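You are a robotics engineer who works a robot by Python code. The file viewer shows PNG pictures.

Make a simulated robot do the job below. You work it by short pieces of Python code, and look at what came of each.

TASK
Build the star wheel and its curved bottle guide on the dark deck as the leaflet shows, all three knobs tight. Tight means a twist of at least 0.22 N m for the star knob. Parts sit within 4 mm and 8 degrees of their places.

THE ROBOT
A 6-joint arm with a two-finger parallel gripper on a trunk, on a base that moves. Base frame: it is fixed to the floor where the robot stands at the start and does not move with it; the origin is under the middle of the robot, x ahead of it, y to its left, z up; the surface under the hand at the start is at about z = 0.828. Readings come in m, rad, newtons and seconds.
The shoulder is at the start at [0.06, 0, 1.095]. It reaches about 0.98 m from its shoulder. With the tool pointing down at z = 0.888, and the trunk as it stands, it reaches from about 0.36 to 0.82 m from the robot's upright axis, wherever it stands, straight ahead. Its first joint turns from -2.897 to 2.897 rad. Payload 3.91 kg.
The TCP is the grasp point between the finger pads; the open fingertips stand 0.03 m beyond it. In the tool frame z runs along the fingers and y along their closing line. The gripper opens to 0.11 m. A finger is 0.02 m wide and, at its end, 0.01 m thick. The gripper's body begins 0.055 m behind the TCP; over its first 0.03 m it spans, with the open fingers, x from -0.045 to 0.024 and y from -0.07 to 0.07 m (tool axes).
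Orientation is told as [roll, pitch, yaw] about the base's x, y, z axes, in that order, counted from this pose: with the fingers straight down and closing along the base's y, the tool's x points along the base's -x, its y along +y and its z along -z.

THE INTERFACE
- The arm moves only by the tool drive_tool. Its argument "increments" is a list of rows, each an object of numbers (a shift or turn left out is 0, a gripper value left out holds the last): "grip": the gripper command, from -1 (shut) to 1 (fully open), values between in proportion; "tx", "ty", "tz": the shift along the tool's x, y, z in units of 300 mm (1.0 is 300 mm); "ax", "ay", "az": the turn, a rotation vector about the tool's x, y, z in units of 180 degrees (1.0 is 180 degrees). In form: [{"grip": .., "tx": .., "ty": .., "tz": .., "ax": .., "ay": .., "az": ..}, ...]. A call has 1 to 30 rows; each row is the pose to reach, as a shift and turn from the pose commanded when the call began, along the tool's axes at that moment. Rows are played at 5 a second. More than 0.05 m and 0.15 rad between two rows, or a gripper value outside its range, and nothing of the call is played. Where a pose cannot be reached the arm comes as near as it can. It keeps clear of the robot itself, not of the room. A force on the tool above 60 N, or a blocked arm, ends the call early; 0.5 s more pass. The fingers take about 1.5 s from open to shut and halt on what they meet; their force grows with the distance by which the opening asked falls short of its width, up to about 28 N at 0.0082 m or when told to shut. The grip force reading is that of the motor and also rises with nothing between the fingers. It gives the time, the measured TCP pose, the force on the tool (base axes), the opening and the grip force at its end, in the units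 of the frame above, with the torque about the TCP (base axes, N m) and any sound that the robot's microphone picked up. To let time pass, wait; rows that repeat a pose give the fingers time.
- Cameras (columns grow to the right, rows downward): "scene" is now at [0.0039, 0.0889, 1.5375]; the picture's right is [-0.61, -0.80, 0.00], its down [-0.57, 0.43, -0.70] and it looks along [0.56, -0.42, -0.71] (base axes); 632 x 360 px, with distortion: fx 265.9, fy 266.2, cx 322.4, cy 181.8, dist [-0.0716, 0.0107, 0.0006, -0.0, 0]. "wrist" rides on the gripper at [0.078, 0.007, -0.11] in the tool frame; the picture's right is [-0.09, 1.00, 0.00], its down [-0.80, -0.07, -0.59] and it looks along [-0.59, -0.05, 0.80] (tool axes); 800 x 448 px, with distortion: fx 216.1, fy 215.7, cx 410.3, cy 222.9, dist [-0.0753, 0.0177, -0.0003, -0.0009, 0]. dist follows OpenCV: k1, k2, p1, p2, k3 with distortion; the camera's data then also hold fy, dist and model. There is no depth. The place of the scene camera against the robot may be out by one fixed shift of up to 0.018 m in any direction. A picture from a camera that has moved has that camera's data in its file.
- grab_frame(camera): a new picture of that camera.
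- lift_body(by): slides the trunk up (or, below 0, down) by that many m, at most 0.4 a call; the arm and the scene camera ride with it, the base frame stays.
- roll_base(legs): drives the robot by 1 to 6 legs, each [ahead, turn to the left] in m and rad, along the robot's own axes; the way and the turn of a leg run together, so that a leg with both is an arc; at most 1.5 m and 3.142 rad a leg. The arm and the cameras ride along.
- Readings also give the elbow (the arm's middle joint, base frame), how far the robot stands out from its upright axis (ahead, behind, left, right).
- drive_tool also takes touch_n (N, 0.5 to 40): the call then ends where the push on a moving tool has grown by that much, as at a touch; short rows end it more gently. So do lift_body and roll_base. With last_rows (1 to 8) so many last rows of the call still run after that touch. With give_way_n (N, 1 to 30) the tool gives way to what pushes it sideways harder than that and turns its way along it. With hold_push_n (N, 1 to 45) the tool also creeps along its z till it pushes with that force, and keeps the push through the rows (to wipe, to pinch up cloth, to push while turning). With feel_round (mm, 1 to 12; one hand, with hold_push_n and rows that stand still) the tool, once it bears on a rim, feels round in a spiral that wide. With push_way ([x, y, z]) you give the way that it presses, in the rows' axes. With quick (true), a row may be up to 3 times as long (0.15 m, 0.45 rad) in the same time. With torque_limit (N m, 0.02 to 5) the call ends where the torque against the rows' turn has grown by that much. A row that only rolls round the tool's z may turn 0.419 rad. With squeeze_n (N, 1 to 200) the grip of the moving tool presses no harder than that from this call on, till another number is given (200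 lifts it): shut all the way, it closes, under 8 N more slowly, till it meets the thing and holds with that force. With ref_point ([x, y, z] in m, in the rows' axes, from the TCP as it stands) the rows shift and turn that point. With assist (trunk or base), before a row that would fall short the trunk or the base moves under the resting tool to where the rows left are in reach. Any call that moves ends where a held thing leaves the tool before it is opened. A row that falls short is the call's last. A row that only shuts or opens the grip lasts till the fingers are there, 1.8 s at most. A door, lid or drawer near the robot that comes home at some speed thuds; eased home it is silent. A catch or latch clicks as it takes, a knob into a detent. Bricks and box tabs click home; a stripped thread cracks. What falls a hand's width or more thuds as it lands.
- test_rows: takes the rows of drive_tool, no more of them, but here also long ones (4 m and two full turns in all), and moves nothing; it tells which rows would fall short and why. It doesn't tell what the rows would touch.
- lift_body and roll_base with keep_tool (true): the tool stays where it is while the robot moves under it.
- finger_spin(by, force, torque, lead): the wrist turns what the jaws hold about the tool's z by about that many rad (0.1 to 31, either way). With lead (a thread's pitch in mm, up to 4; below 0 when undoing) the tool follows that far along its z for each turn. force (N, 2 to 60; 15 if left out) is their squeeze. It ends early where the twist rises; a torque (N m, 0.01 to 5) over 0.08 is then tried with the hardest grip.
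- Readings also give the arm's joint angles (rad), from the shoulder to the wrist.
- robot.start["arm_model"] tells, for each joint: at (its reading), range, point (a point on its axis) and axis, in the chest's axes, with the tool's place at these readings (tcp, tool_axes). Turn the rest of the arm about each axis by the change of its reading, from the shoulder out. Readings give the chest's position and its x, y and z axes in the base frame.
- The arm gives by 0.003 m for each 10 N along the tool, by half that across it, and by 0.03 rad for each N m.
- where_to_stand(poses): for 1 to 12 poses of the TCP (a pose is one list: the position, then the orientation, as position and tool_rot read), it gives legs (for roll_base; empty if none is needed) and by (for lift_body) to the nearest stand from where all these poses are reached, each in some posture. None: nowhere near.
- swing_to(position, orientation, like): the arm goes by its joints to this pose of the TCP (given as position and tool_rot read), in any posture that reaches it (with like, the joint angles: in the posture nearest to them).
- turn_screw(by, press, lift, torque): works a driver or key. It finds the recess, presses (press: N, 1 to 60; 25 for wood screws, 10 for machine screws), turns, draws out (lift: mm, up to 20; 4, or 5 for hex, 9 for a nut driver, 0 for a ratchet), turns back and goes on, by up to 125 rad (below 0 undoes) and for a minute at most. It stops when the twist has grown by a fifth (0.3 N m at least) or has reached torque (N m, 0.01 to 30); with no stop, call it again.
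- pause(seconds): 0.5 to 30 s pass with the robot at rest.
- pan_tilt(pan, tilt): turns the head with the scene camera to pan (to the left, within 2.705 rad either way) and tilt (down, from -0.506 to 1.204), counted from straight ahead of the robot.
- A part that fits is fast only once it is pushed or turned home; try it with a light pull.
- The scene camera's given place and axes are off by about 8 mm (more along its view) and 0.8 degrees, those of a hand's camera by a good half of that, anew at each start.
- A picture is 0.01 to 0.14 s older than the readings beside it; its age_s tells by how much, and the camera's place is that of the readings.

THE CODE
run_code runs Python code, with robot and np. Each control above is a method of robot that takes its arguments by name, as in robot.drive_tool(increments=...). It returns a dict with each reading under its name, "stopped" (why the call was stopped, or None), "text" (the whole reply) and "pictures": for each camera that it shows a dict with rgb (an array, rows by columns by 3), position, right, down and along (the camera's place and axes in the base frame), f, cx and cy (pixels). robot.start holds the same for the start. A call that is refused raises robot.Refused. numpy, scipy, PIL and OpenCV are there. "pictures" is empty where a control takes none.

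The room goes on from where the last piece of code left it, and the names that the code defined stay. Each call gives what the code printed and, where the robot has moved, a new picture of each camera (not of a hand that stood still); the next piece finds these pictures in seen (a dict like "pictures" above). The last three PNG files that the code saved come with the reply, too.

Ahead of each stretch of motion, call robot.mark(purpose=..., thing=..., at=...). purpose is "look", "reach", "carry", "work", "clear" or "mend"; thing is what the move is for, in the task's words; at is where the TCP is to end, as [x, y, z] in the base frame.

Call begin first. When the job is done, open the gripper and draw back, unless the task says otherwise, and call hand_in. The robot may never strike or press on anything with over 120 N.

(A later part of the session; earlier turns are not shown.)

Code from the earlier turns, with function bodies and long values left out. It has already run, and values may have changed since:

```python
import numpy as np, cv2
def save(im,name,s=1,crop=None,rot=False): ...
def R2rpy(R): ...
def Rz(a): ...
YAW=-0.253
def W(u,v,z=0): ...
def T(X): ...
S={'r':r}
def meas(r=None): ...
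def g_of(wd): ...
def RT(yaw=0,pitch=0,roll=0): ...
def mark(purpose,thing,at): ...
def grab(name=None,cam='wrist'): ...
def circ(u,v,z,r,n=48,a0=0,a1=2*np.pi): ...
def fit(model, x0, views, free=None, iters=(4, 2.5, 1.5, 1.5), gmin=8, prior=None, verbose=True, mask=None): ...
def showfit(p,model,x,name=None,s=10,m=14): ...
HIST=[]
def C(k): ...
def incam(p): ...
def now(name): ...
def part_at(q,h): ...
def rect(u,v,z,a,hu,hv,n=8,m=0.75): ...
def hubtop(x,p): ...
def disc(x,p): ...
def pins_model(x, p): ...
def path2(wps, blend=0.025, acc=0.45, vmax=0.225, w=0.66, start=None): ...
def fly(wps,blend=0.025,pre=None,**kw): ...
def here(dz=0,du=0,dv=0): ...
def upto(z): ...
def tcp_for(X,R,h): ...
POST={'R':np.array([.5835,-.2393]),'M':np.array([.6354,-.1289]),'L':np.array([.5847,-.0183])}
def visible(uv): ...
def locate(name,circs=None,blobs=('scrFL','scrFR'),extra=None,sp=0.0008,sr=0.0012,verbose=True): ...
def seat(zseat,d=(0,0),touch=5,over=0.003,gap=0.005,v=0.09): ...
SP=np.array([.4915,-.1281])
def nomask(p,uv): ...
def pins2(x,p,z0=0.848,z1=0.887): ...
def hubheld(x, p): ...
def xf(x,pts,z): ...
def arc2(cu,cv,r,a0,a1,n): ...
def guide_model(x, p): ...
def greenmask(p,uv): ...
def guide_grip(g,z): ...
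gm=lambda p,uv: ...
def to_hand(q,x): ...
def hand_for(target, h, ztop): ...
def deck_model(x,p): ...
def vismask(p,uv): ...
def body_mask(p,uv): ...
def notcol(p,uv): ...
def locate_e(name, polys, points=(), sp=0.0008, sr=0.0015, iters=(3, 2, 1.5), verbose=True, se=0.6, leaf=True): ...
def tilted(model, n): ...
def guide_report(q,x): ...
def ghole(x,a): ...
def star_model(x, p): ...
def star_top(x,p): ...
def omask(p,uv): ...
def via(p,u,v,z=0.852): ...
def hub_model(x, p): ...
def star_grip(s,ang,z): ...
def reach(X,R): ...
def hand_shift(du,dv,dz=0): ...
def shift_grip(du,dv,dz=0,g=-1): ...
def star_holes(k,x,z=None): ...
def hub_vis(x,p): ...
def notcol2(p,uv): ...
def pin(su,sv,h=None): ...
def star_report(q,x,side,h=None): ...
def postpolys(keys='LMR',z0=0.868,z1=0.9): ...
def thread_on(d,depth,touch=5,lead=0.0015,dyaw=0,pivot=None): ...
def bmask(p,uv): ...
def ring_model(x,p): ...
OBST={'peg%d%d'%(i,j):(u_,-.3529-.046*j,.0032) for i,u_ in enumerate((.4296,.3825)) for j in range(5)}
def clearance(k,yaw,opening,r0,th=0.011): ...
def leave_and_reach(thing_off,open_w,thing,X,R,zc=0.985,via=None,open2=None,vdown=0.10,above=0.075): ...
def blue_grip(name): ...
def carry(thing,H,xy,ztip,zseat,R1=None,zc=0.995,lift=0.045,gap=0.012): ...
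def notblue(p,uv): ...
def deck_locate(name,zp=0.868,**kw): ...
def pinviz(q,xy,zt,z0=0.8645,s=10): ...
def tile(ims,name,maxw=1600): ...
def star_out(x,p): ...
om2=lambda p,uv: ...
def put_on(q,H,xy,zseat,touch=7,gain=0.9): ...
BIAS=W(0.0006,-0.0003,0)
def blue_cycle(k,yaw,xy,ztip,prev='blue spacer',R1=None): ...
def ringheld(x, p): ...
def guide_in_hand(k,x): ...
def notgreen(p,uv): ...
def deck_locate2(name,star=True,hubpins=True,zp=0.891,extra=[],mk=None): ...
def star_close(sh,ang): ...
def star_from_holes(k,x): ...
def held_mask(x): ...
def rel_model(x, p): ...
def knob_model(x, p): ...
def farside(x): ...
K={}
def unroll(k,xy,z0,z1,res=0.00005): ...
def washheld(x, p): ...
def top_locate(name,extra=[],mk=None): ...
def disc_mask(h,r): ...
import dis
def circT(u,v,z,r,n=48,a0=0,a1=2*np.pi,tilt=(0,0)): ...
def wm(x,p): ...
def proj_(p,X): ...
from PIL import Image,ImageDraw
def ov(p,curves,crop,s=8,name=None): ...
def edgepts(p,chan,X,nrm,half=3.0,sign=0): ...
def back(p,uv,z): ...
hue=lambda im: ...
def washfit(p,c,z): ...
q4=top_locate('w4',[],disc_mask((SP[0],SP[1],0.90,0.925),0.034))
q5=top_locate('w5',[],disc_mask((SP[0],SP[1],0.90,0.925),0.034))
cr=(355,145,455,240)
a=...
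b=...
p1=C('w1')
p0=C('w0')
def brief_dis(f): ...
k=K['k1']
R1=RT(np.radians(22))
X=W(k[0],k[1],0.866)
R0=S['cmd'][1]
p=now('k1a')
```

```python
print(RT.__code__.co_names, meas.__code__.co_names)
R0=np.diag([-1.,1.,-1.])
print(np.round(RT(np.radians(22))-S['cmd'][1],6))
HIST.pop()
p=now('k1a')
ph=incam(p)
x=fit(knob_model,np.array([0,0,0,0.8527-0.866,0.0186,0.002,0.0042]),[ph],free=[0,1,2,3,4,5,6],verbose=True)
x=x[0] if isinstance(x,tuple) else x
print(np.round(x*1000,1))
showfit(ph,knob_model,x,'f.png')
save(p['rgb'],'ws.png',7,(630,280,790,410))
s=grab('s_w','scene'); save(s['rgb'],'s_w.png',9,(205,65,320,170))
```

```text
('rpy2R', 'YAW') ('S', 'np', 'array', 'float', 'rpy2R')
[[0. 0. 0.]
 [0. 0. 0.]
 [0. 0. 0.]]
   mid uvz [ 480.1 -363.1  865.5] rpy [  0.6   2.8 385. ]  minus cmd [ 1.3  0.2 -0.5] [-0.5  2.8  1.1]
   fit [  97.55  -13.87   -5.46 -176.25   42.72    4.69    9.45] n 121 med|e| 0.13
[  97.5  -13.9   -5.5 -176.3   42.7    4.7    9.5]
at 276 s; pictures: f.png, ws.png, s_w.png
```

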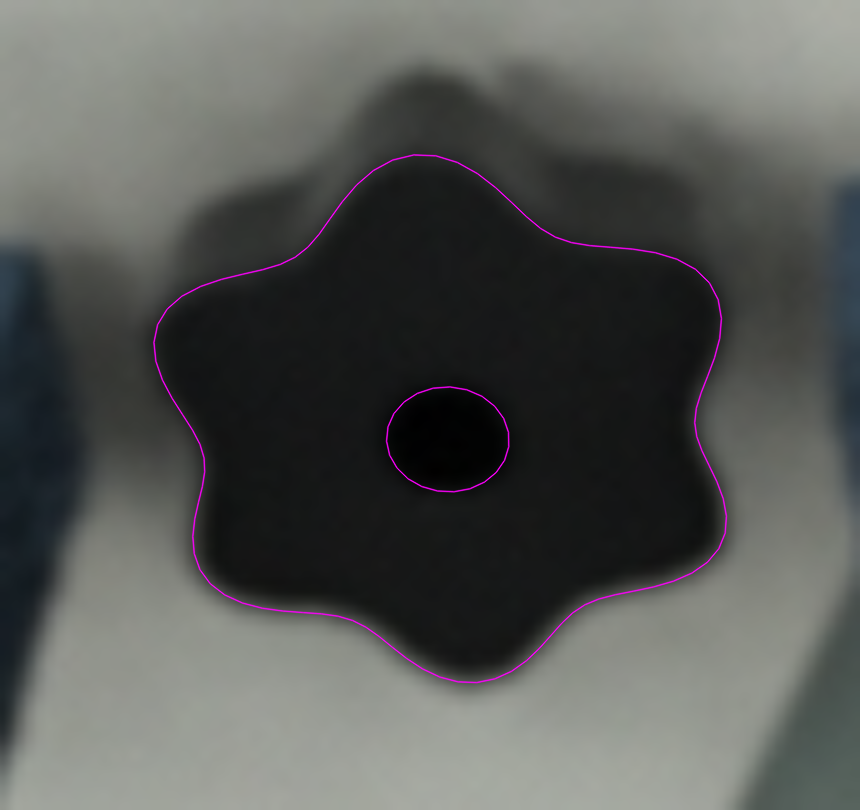

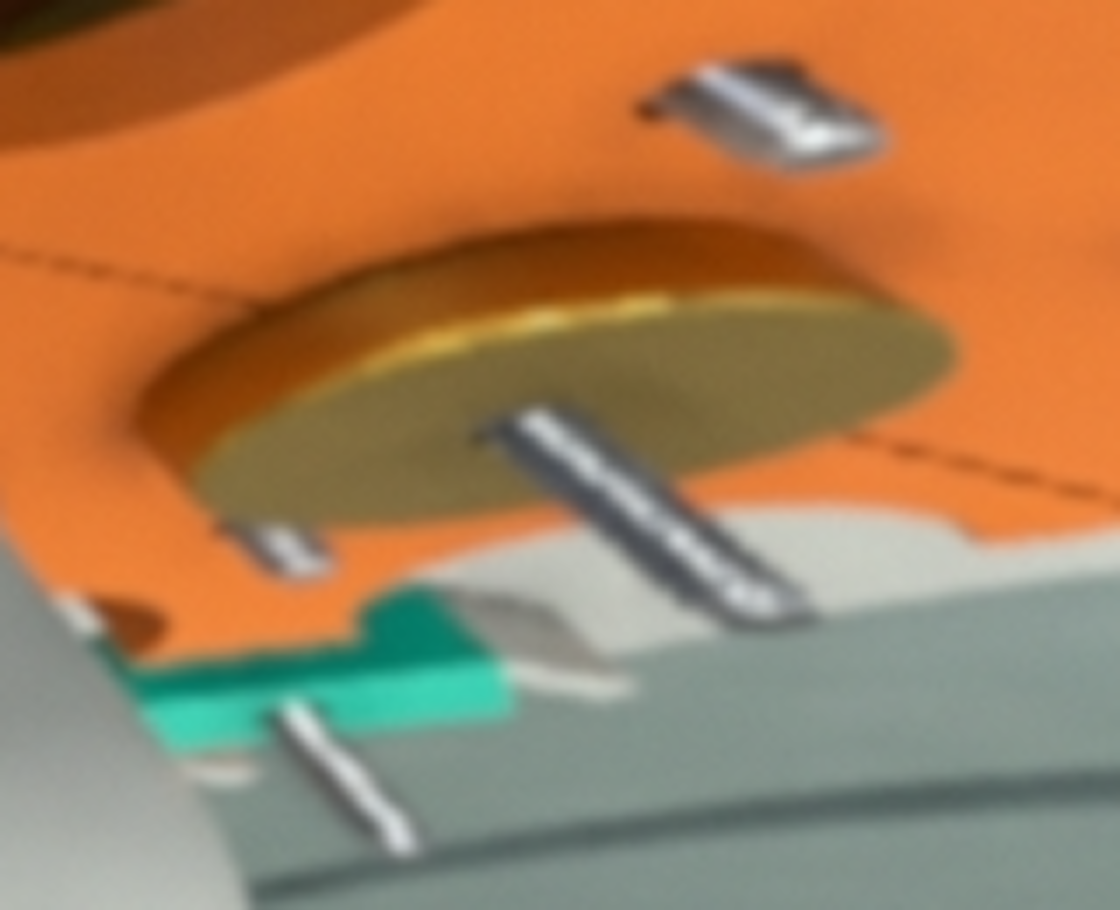

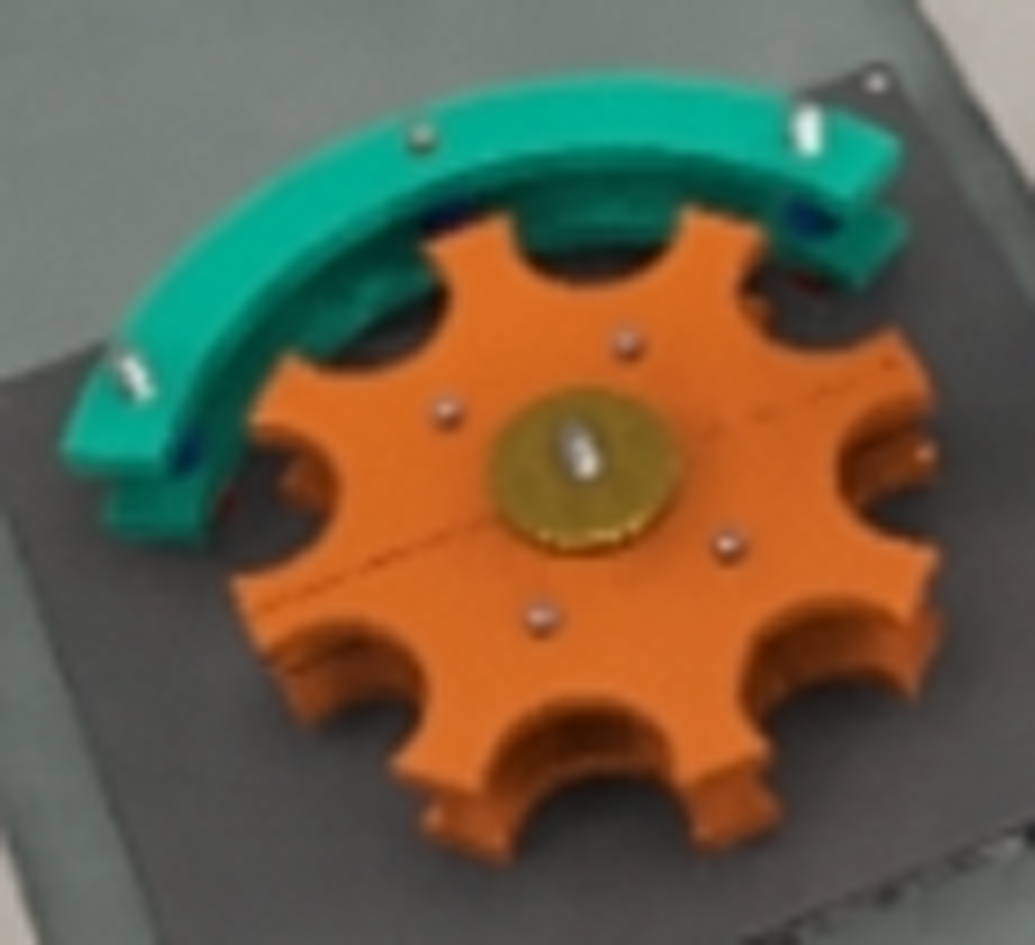

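```python
def kfit(ph,z,free=[0,1,2,4,5,6],x0=None,name=None):
    x=fit(knob_model,np.array([0,0,0,z,0.0186,0.002,0.0042]) if x0 is None else x0,[ph],free=free,verbose=True)
    x=x[0] if isinstance(x,tuple) else x
    if name: showfit(ph,knob_model,x,name)
    return x
x=kfit(ph,0.8527-0.8657); x=kfit(ph,0.8527-0.8657,free=[0,1,2,3,5,6])
# two-view check of the top's height
xx=fit(knob_model,np.array(K['k1']),[C('k1a'),C('w1'),C('w0')],free=[0,1,2,3,4,5,6],verbose=True)
qk=top_locate('k1a',[],None)
seam=np.array([W(SP[0],SP[1]+t,0.8997) for t in np.linspace(-0.1,0.1,60)])
ov(qk,[(circ(*SP,0.906,0.028,72),'red'),(circ(*SP,0.8997,0.028,72),'blue'),(circ(*SP,0.9242,0.004,16),'lime'),(seam,'cyan')]+[(circ(*pin(a,b),0.9045,0.0035,12),'lime') for a in (1,-1) for b in (1,-1)],(630,280,790,410),s=8,name='ws.png');
```

```text
fit [ -0.68   0.35  -5.46 -13.    18.3    2.01   4.05] n 121 med|e| 0.13
   fit [  0.52   0.17  -5.45 -15.01  18.6    2.04   4.12] n 121 med|e| 0.13
   fit [ 478.61 -363.28  379.32  853.59   18.16    1.96    4.14] n 199 med|e| 0.22
   located [ 479.2 -362.6  865.3] rpy [2.000e-01 8.400e+00 3.843e+02]
at 276 s; pictures: ws.png
```

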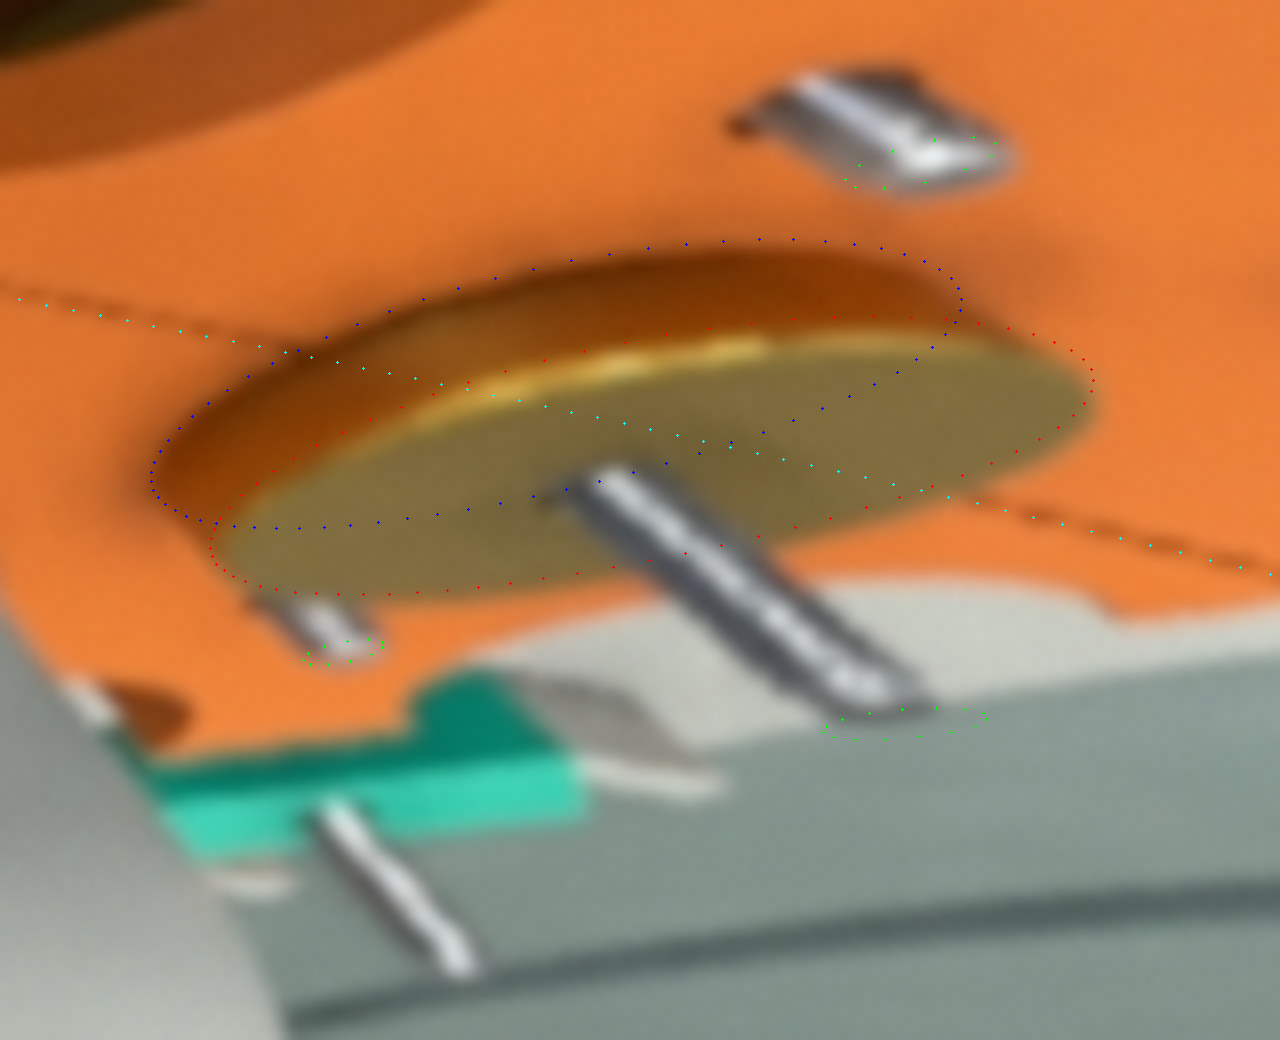

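```python
r=shift_grip(-0.0009,0.0003)
p=now('k1b'); ph=incam(p)
xk=kfit(ph,0.8533-p['tcp'][0][2],name='f.png')
```

```text
t=276.8 uvz [ 479.1 -362.   865.2] rpy [0.002 0.005 0.385] F [-0.5  0.3  0.9] M [-0.02  0.01 -0.01] w 0.0354 gf 27.6 q [0.457, 0.567, 0.0, 2.269, -0.009, 0.309, -0.846] chest z 1.0952
   meas-cmd mm [ 1.2  1.3 -0.8] mrad [-0.   5.4  1. ]
   mid uvz [ 478.3 -362.7  864.7] rpy [  0.7   4.8 384.9]  minus cmd [ 0.5  0.6 -1.3] [-1.1  4.7  1. ]
   fit [ -0.33  -0.13   2.89 -11.36  18.09   1.98   4.07] n 109 med|e| 0.12
at 277 s; pictures: scene, wrist, f.png
```

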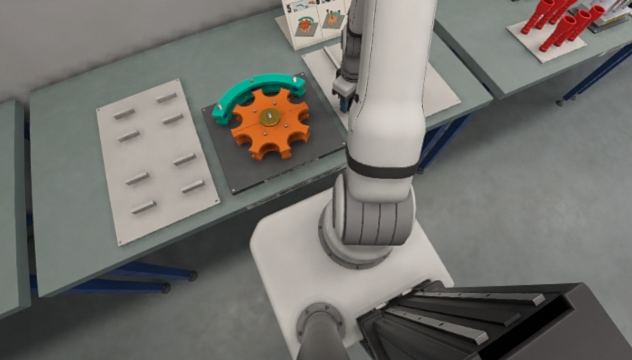

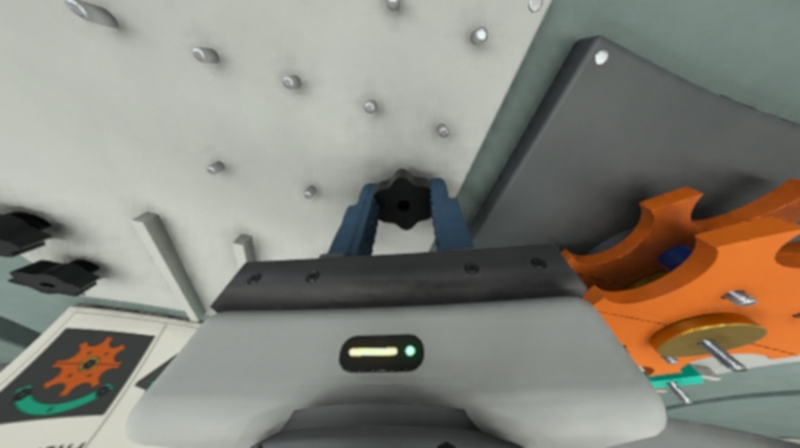

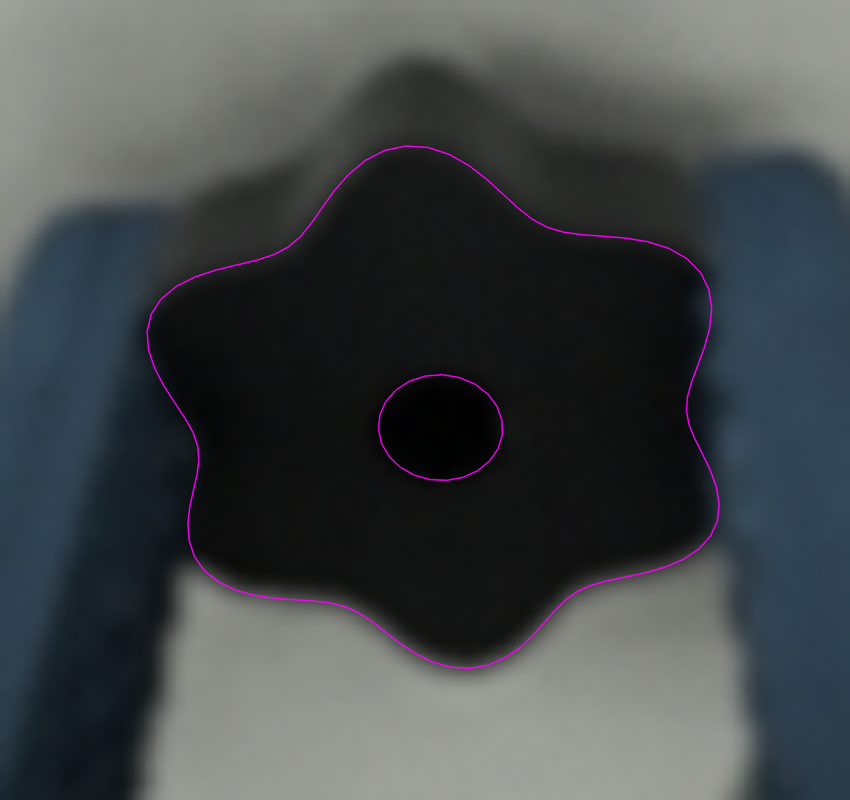

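```python
qk2=top_locate('k1b',[],None)
def studm(x,p):
    u,v,zt,r=x
    c=T(p['position']); a=np.arctan2(v-c[1],u-c[0])
    d=np.hypot(v-c[1],u-c[0]); b=np.arccos(r/d)
    out=[(circ(u,v,zt,r,14,a-1.3,a+1.3),None)]
    for s_ in (1,-1):
        t=a+np.pi+s_*b
        out.append((np.array([W(u+r*np.cos(t),v+r*np.sin(t),z) for z in np.linspace(0.910,zt-0.002,10)]),None))
    return out
def washm(x,p):
    u,v,zt,r=x
    c=T(p['position']); a=np.arctan2(v-c[1],u-c[0])
    return [(circ(u,v,zt,r,40,a-1.45,a+1.45),None)]
for vs,nm in (([q5,qk,qk2],'w5,k'),([q4,q5,qk,qk2],'w4,w5,k')):
    x=fit(studm,np.array([0.4922,-0.128,0.923,0.004]),vs,free=[0,1,2,3],verbose=True,gmin=4)
x=x[0] if isinstance(x,tuple) else x
showfit(q5,studm,x,'f.png');showfit(qk,studm,x,'g.png')
x=fit(washm,np.array([0.4922,-0.128,0.9067,0.028]),[q5,qk,qk2],free=[0,1,2,3],verbose=True,gmin=4)
print(SP,POST,BIAS)
```

```text
located [ 478.4 -362.6  864.7] rpy [  0.    9.4 384. ]
   fit [ 491.84 -127.73  922.23    3.63] n 90 med|e| 0.29
   fit [ 491.91 -127.75  922.27    3.7 ] n 122 med|e| 0.31
   fit [ 492.54 -127.8   906.83   28.08] n 104 med|e| 0.24
[ 0.4915 -0.1281] {'R': array([ 0.5835, -0.2393]), 'M': array([ 0.6354, -0.1289]), 'L': array([ 0.5847, -0.0183])} [ 0.00050581 -0.00044064  0.        ]
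at 277 s; pictures: f.png, g.png
```

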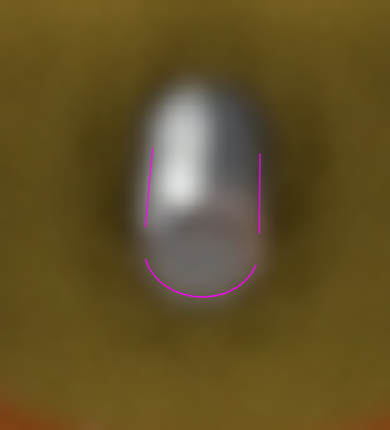

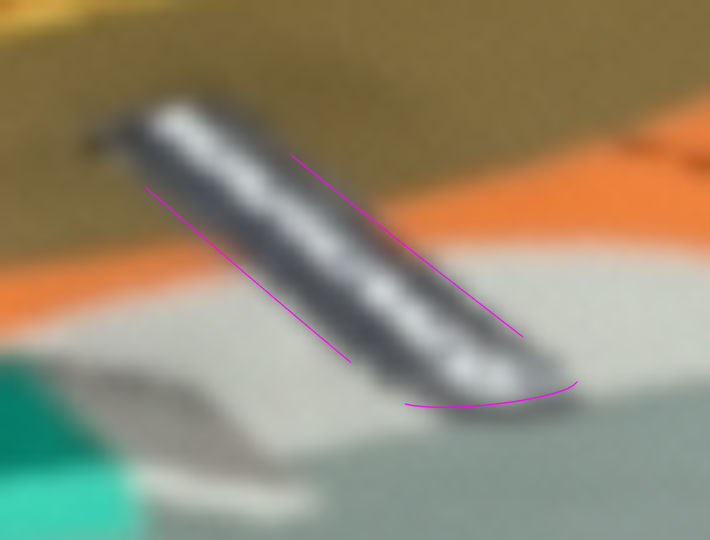

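```python
SP2=np.array([0.4923,-0.1278])
H=(xk[0],xk[1],0.8283-p['tcp'][0][2]); print(H)
r=carry('star knob',H,SP2,0.923,0.9068,R1=RT(np.radians(22)),zc=0.99,gap=0.008)
p=now('k1c'); ph=incam(p)
xk2=kfit(ph,xk[3],name='f.png')
q=top_locate('k1c',[],disc_mask((SP[0],SP[1],0.90,0.96),0.034))
print(np.round(part_at(q,H)*1000,1))
```

```text
(np.float64(-0.0003272689399321002), np.float64(-0.00012627876984902273), np.float64(-0.03635729883946148))
   rows 13
t=279.8 uvz [ 491.9 -126.6  967. ] rpy [0.003 0.    0.385] F [-0.5  0.2 -0.3] M [-0.02  0.03  0.01] w 0.0354 gf 27.6 q [-0.168, 0.276, 0.0, 2.323, 0.003, 0.543, -0.234] chest z 1.0951
   meas-cmd mm [-1.2  1.3 -0.4] mrad [2.8 1.1 1. ]
   mid uvz [ 491.9 -127.   966.7] rpy [  1.4   0.5 385.2]  minus cmd [-1.2  0.8 -0.7] [1.1 1.  1.2]
   fit [ -0.28  -0.09   2.76 -11.36  18.05   1.96   4.47] n 86 med|e| 0.14
   located [ 492.7 -127.9  967.3] rpy [  4.2   1.4 384.8]
[ 492.3 -128.   930.9]
at 280 s; pictures: scene, wrist, f.png
```

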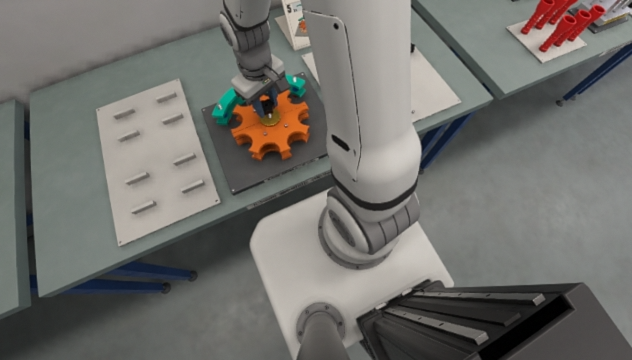

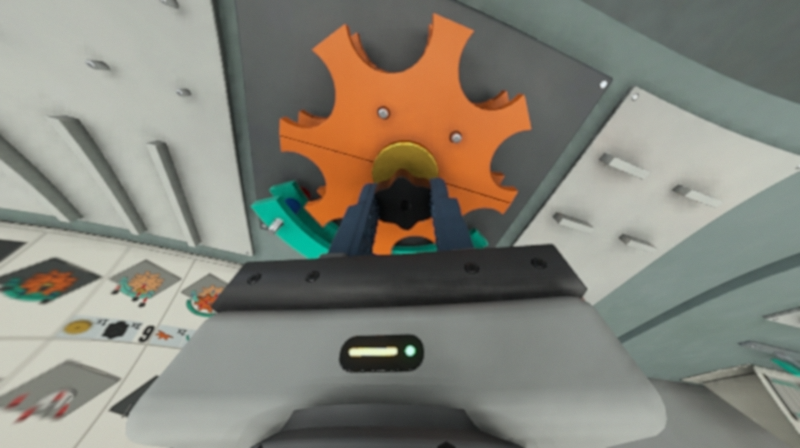

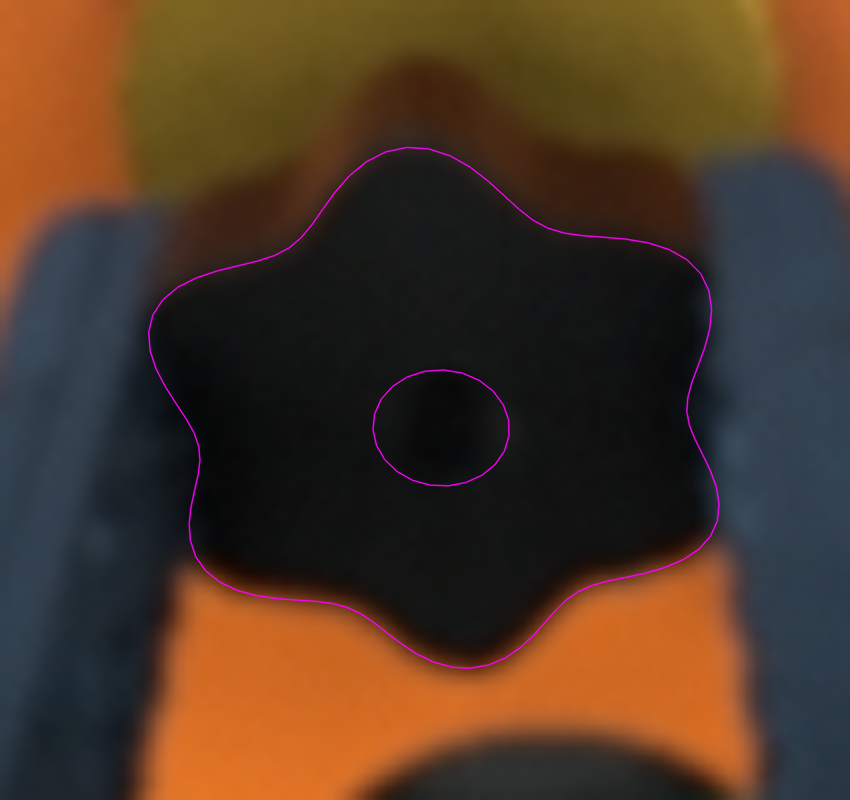

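```python
r=thread_on((0.0001,0.0001),0.024,touch=4,lead=0.002)
print(r['text'])
p=now('k1d')
q=top_locate('k1d',[],disc_mask((SP[0],SP[1],0.90,0.96),0.034))
xk2=kfit(incam(p),xk[3],name='f.png')
print(np.round(part_at(q,H)*1000,1))
```

```text
t=281.1 uvz [ 492.4 -127.3  960.4] rpy [0.003 0.002 0.385] F [-1.1  0.3 -0.3] M [ 0.02  0.03 -0.01] w 0.0354 gf 27.7 q [-0.168, 0.291, 0.0, 2.327, 0.003, 0.524, -0.234] chest z 1.0951
   >> stopped in row 4: the force on the tool changed by as much as was asked; the commanded pose now lies on the row's line, as far along as the tool got
   meas-cmd mm [-0.8  0.5  0.1] mrad [2. 3. 1.]
clock: 281.1
position: [0.4449, -0.2465, 0.9604]
tool_rot: [0.003, 0.002, 0.132]
ft_force: [-1.0, 0.6, -0.3]
moment: [0.03, 0.02, -0.01]
width: 0.0354
finger_force: 27.7
joint angles: [-0.168, 0.291, 0.0, 2.327, 0.003, 0.524, -0.234]
elbow: [0.2284, -0.2278, 1.4668]
joints allow a turn about the tool's z of: [3.142, -2.793]
trunk travel left (down, up): [-0.52, 0.09]
robot x, y, heading: [0.0213, -0.1959, -0.269]
stands out: [0.476, 0.26, 0.263, 0.263]
chest position: [0.0206, -0.1954, 1.0951]
chest axes: [[0.965, -0.2624, -0.0001], [0.2624, 0.965, 0.0], [0.0001, 0.0, 1.0]]
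head pan, tilt: [-0.45, 1.201]
stopped in row 4: the force on the tool changed by as much as was asked; the commanded pose now lies on the row's line, as far along as the tool got
   mid uvz [ 491.9 -127.2  959.9] rpy [  2.7   1.2 385. ]  minus cmd [-1.4  0.6 -0.4] [2.1 2.1 1.1]
   located [ 492.6 -127.9  960.2] rpy [  3.9   1.4 384.6]
   fit [ -0.27  -0.03   1.51 -11.36  18.06   2.     4.2 ] n 83 med|e| 0.12
[ 492.3 -128.   923.9]
at 281 s; pictures: scene, wrist, f.png
```

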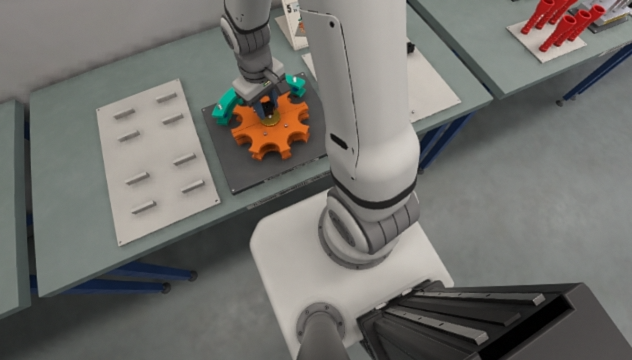

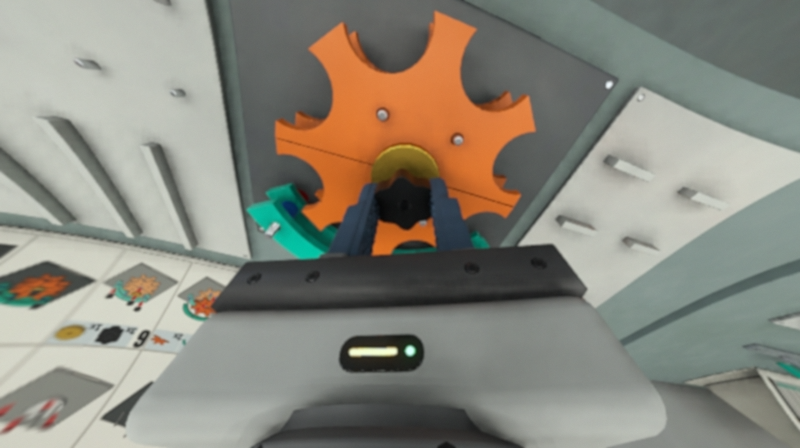

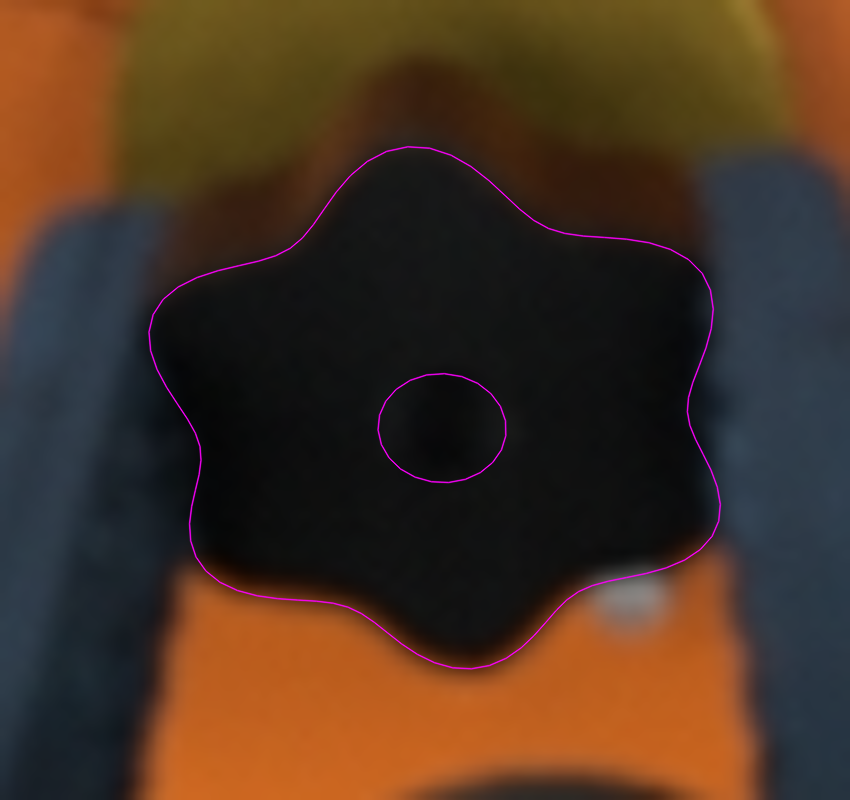

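```python
mark('work','star knob',W(*SP2,0.9068-H[2]))
def turn(ang,step=0.3,dz=0,g=None,**kw):
    n=int(np.ceil(abs(ang)/step))
    rows=[{'az':ang*(i+1)/n/np.pi,'tz':dz*(i+1)/n/0.3} for i in range(n)]
    if g is not None:
        for x in rows: x['grip']=g
    r=robot.drive_tool(increments=rows,**kw)
    S['r']=r; S['cmd']=meas(r)
    return r
def show(r):
    print(' | '.join(l for l in r['text'].split('\n') if not l.startswith(('elbow','trunk','robot x','stands','chest','head'))))
    print('   uvz',np.round(T(np.array(r['position']))*1000,1),'F',np.round(T(np.array(r['ft_force'])),1))
cmd0=S['cmd']
r=turn(3.0,hold_push_n=5,torque_limit=0.25)
show(r)
p=now('k1e')
q=top_locate('k1e',[],disc_mask((SP[0],SP[1],0.90,0.96),0.034))
xk2=kfit(incam(p),xk[3],name='f.png')
print(np.round(part_at(q,H)*1000,1))
```

```text
clock: 283.6 | position: [0.444, -0.247, 0.9491] | tool_rot: [-0.004, 0.002, -2.866] | ft_force: [-2.9, 2.2, 3.2] | moment: [-0.01, -0.01, 0.02] | width: 0.0354 | finger_force: 28.2 | joint angles: [-0.166, 0.316, 0.0, 2.334, 0.009, 0.492, 2.759] | joints allow a turn about the tool's z of: [0.175, -5.76]
   uvz [ 491.7 -128.   949.1] F [-3.4  1.4  3.2]
   mid uvz [ 492.  -128.4  949.4] rpy [-3.600e+00  1.800e+00 -2.614e+03]  minus cmd [ 0.3 -0.4  0.3] [-0.4  0.  -1. ]
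   located [ 492.8 -128.   949.6] rpy [-5.8000e+00 -7.0000e-01 -2.6146e+03]
   fit [ -0.6   -0.06  -4.46 -11.36  18.24   1.94   4.83] n 77 med|e| 0.13
[ 492.9 -127.6  913.2]
at 284 s; pictures: scene, wrist, f.png
```

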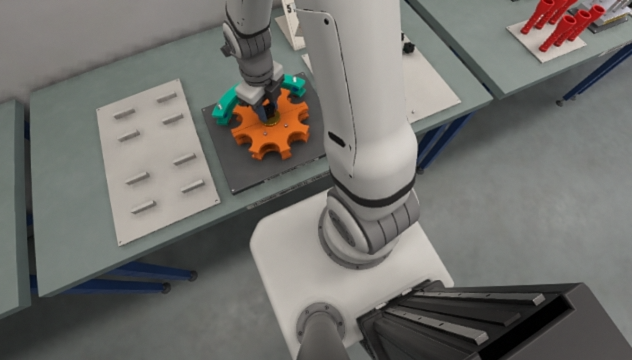

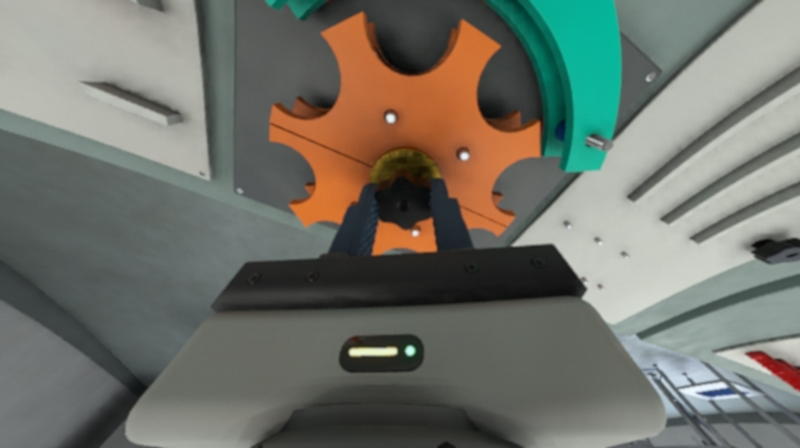

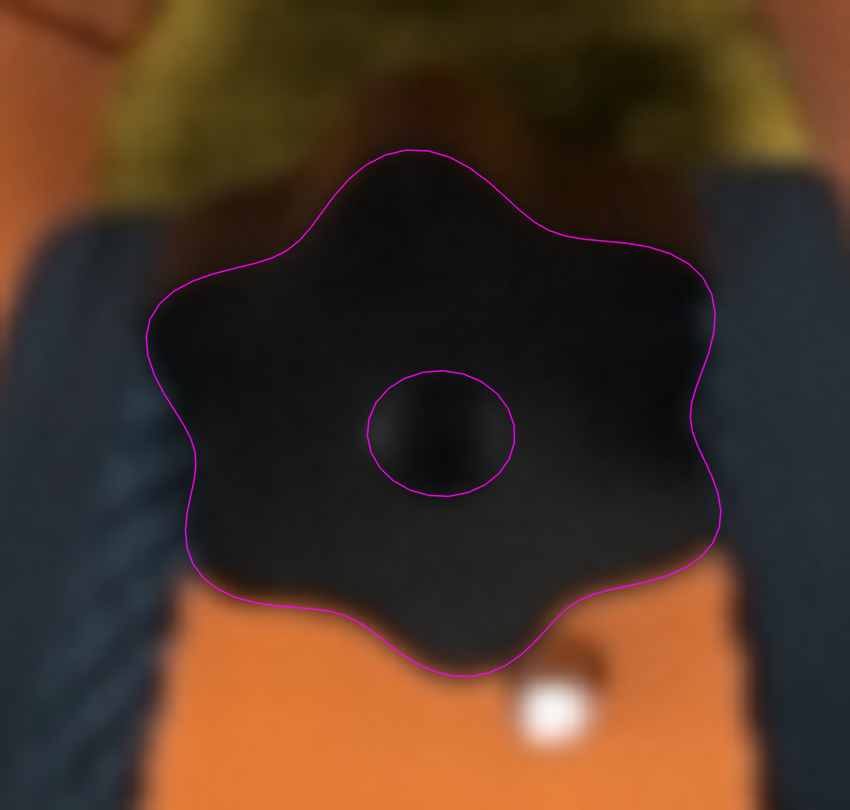

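```python
r=robot.finger_spin(by=31,force=15,torque=0.35,lead=1.25)
S['r']=r; S['cmd']=meas(r)
show(r)
p=now('k1f')
q=top_locate('k1f',[],disc_mask((SP[0],SP[1],0.90,0.96),0.034))
save(p['rgb'],'k1f.png',6,(330,130,490,270))
```

```text
clock: 352.4 | position: [0.4447, -0.2461, 0.9448] | tool_rot: [0.005, 0.008, -2.707] | ft_force: [0.3, -0.6, -0.8] | mean force: [0.11, -0.05, -0.66] | moment: [0.01, 0.0, 0.02] | width: 0.0545 | finger_force: 0.1 | joint angles: [-0.169, 0.323, 0.0, 2.342, -0.003, 0.468, 2.615] | fingers rolled: 18.675 | strokes: 7
   uvz [ 492.1 -127.   944.8] F [ 0.4 -0.5 -0.8]
   mid uvz [ 492.  -127.5  945.1] rpy [    4.7     6.8 -2454.4]  minus cmd [-0.1 -0.6  0.3] [-0.5  1.1 -0.4]
   located [ 492.6 -127.6  945.8] rpy [    4.2     3.6 -2455.4]
at 352 s; pictures: scene, wrist, k1f.png
```

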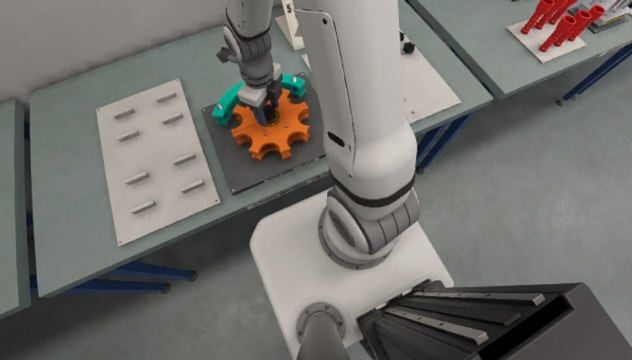

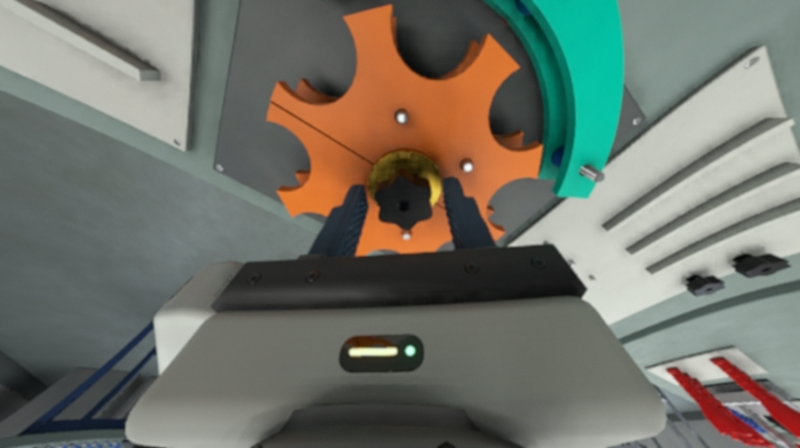

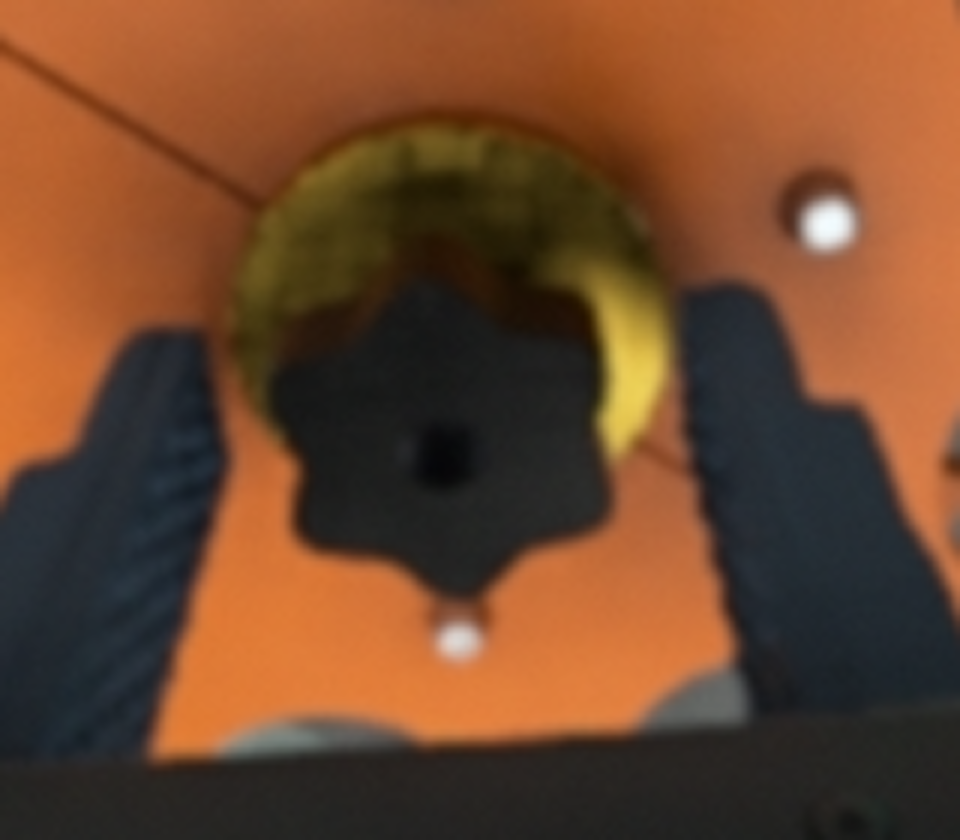

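```python
print({k:v for k,v in r.items() if k not in('text','pictures')})
def kheight(q,xy,z0,name='f.png'):
    yaw=R2rpy(Rz(-YAW)@q['tcp'][1])[2]
    x=fit(knob_model,np.array([xy[0],xy[1],yaw,z0,0.0181,0.002,0.0042]),[q],free=[1,2,3,4] if abs(np.cos(yaw))>0.7 else [0,2,3,4],verbose=True,gmin=5)
    x=x[0] if isinstance(x,tuple) else x
    x2=fit(knob_model,np.array([x[0],x[1],x[2],x[3],0.0181,0.002,0.0042]),[q],free=[0,1,2,3],verbose=True,gmin=5)
    if name: showfit(q,knob_model,x,name)
    return x
x=kheight(q,SP2,0.934)
xk2=kfit(incam(p),xk[3])
```

```text
{'stopped': None, 'clock': 352.4, 'position': [0.4447, -0.2461, 0.9448], 'tool_rot': [0.005, 0.008, -2.707], 'ft_force': [0.3, -0.6, -0.8], 'mean force': [0.11, -0.05, -0.66], 'moment': [0.01, 0.0, 0.02], 'width': 0.0545, 'finger_force': 0.1, 'joint angles': [-0.169, 0.323, 0.0, 2.342, -0.003, 0.468, 2.615], 'elbow': [0.2389, -0.2254, 1.4594], 'trunk travel left (down, up)': [-0.52, 0.09], 'robot x, y, heading': [0.0213, -0.1959, -0.269], 'stands out': [0.512, 0.26, 0.263, 0.263], 'chest position': [0.0206, -0.1954, 1.0951], 'chest axes': [[0.965, -0.2624, -0.0001], [0.2624, 0.965, 0.0], [0.0001, 0.0, 1.0]], 'head pan, tilt': [-0.45, 1.201], 'fingers rolled': 18.675, 'strokes': 7}
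   fit [ 4.92300e+02 -1.27680e+02 -2.45115e+03  9.33230e+02  1.84800e+01
  2.00000e+00  4.20000e+00] n 104 med|e| 0.14
   fit [ 4.93620e+02 -1.26880e+02 -2.45143e+03  9.35730e+02  1.81000e+01
  2.00000e+00  4.20000e+00] n 103 med|e| 0.15
   fit [ -0.41  -0.13  11.1  -11.36  18.31   2.     4.44] n 77 med|e| 0.09
at 352 s; pictures: f.png
```

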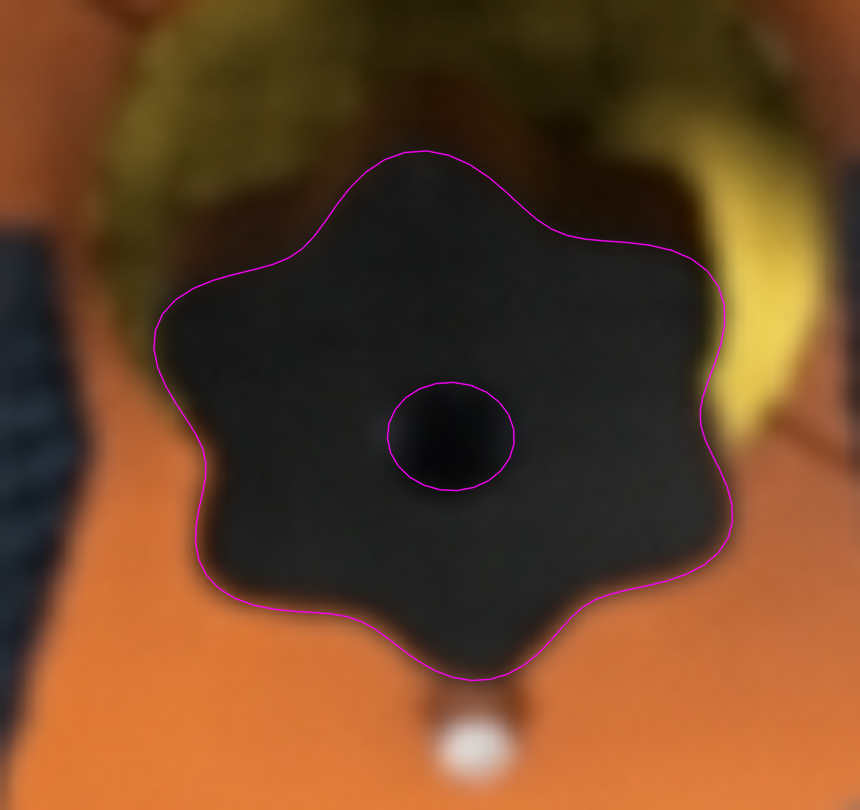

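```python
r=robot.finger_spin(by=20,force=15,torque=0.35,lead=1.25)
S['r']=r; S['cmd']=meas(r)
show(r)
p=now('k1g')
q=top_locate('k1g',[],disc_mask((SP[0],SP[1],0.90,0.96),0.034))
x=kheight(q,SP2,0.932)
xk2=kfit(incam(p),xk[3])
```

```text
clock: 395.3 | position: [0.4456, -0.2464, 0.9424] | tool_rot: [-0.004, -0.006, 0.169] | ft_force: [0.6, 0.4, 0.0] | mean force: [-0.14, 0.14, 0.0] | moment: [0.0, 0.0, 0.0] | width: 0.0545 | finger_force: 0.1 | joint angles: [-0.169, 0.33, 0.0, 2.34, -0.003, 0.464, -0.26] | fingers rolled: 6.336 | strokes: 5 | stopped: the twist at the wrist rose to the torque asked for
   uvz [ 493.1 -127.   942.4] F [0.5 0.5 0. ]
   mid uvz [ 492.5 -126.7  942.9] rpy [ -3.2  -7.  420.8]  minus cmd [-0.6  0.3  0.5] [ 1.1 -0.6 -1.2]
   located [ 492.2 -127.9  943.5] rpy [ -2.   -4.7 419.8]
   fit [ 492.3  -127.91  404.98  932.4    18.28    2.      4.2 ] n 98 med|e| 0.12
   fit [ 491.64 -128.1   404.97  933.5    18.1     2.      4.2 ] n 98 med|e| 0.13
   fit [  0.14  -0.11 -17.02 -11.36  18.32   2.     2.92] n 76 med|e| 0.11
at 395 s; pictures: scene, wrist, f.png
```

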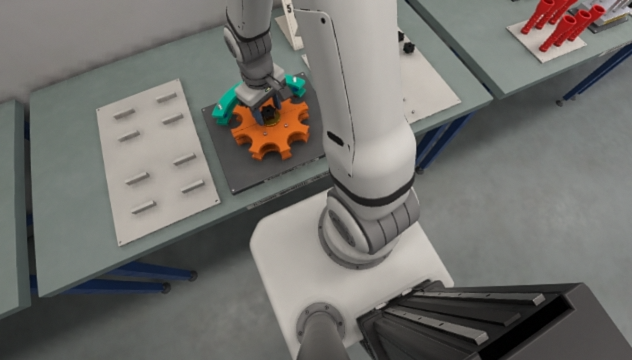

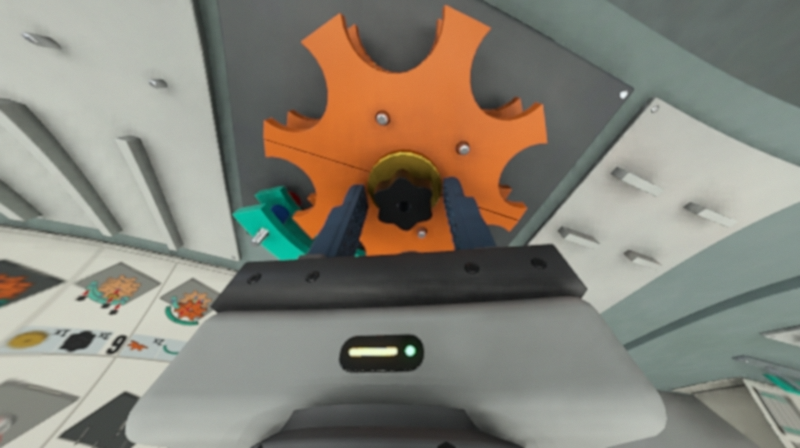

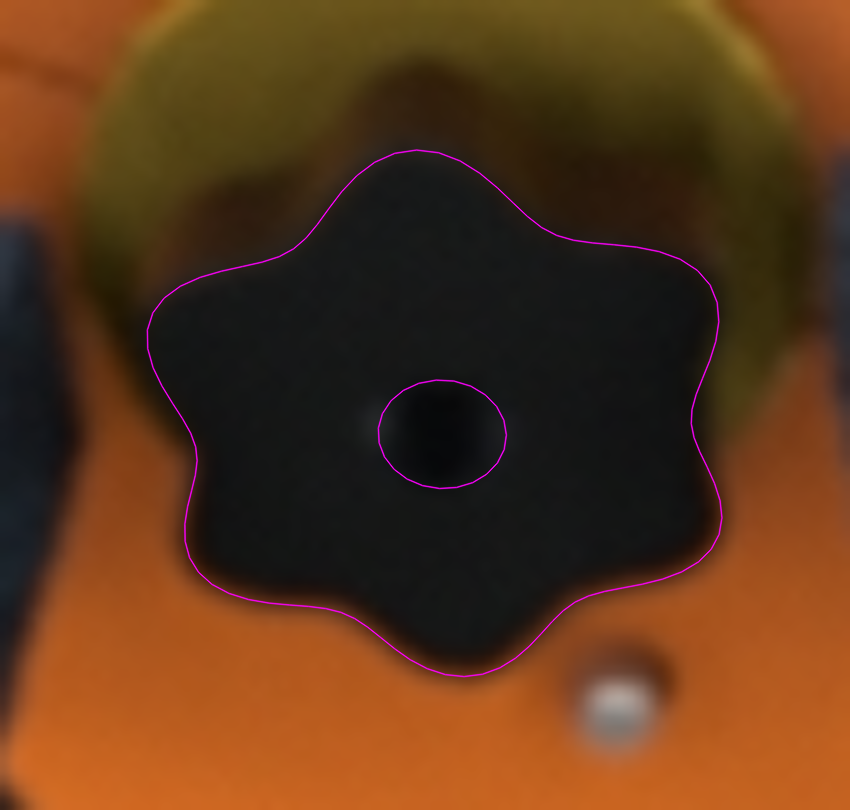

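```python
brief_dis(clearance)
print({n:np.round(OBST[n],4) for n in ('k2','k3')})
for kk in ('k2','k3'):
    for y in (-38,-32,22,28):
        try: print(kk,y,clearance(kk,np.radians(y),0.054,0.02))
        except Exception as e: print(e)
views=[C('k1b'),C('w1'),C('w0'),C('w5'),C('k1f')]
ims=[]
for vv in views:
    c=proj_(vv,W(0.634,-0.665,0.85))[0]; zc=(W(0.634,-0.665,0.85)-vv['position'])@vv['along']; print(np.round(c),zc)
    if zc>0 and 0<c[0]<800 and 0<c[1]<448:
        cr=(int(c[0])-70,int(c[1])-50,int(c[0])+70,int(c[1])+50)
        cs=[]
        for (u,v,a) in ((0.6035,-0.6665,22),(0.6642,-0.6633,28)):
            cs+=[(m_[0],'magenta') for m_ in knob_model(np.array([u,v,np.radians(a),0.8533,0.0182,0.002,0.0042]),vv)]
        ims.append(ov(vv,cs,cr,s=5))
tile(ims,'t.png')
```

```text
clearance OBST k binary_subscr None 2 binary_slice unpack_sequence:2 store_fast_store_fast:u0, v0 (1, None) store_fast:best OBST items|self call:0 get_iter for_iter:to L4 unpack_sequence:2 store_fast:n unpack_sequence:3 store_fast_store_fast:u_, v_ store_fast:rr n, k compare_op:bool(==) pop_jump_if_false:to L2 jump_backward:to L1 u_, u0 binary_op:- v_, v0 binary_op:- store_fast_store_fast:dv, du abs np cos|self yaw call:1 du binary_op:* np sin|self yaw call:1 dv binary_op:* binary_op:+ call:1 store_fast:a abs np sin|self yaw call:1 unary_negative du binary_op:* np cos|self yaw call:1 dv binary_op:* binary_op:+ call:1 store_fast:b np hypot|self max a 0.01 binary_op:- 0 call:2 max r0, b binary_op:- b, opening 2 binary_op:/ th binary_op:+ binary_op:- 0 call:3 call:2 rr binary_op:- store_fast:d d best 0 binary_subscr compare_op:bool(<) pop_jump_if_true:to L3 jump_backward:to L1 d n build_tuple:2 store_fast:best jump_backward:to L1 end_for pop_top best return_value
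{'k2': array([ 0.603 , -0.6655,  0.022 ]), 'k3': array([ 0.6635, -0.663 ,  0.022 ])}
k2 -38 (np.float64(0.014156003030886828), 'k3')
k2 -32 (np.float64(0.01798211165688078), 'k3')
k2 22 (np.float64(0.0250311396848304), 'k3')
k2 28 (np.float64(0.022592008274929784), 'k3')
k3 -38 (np.float64(0.014156003030886828), 'k2')
k3 -32 (np.float64(0.01798211165688078), 'k2')
k3 22 (np.float64(0.0250311396848304), 'k2')
k3 28 (np.float64(0.022592008274929784), 'k2')
[ 20. 262.] 0.18050268394405886
[487. 350.] 0.26680503473741773
[486. 346.] 0.26994427653215347
[ 63. 287.] 0.30834611361893144
[732. 278.] 0.32060366525516365
at 395 s; pictures: t.png
```

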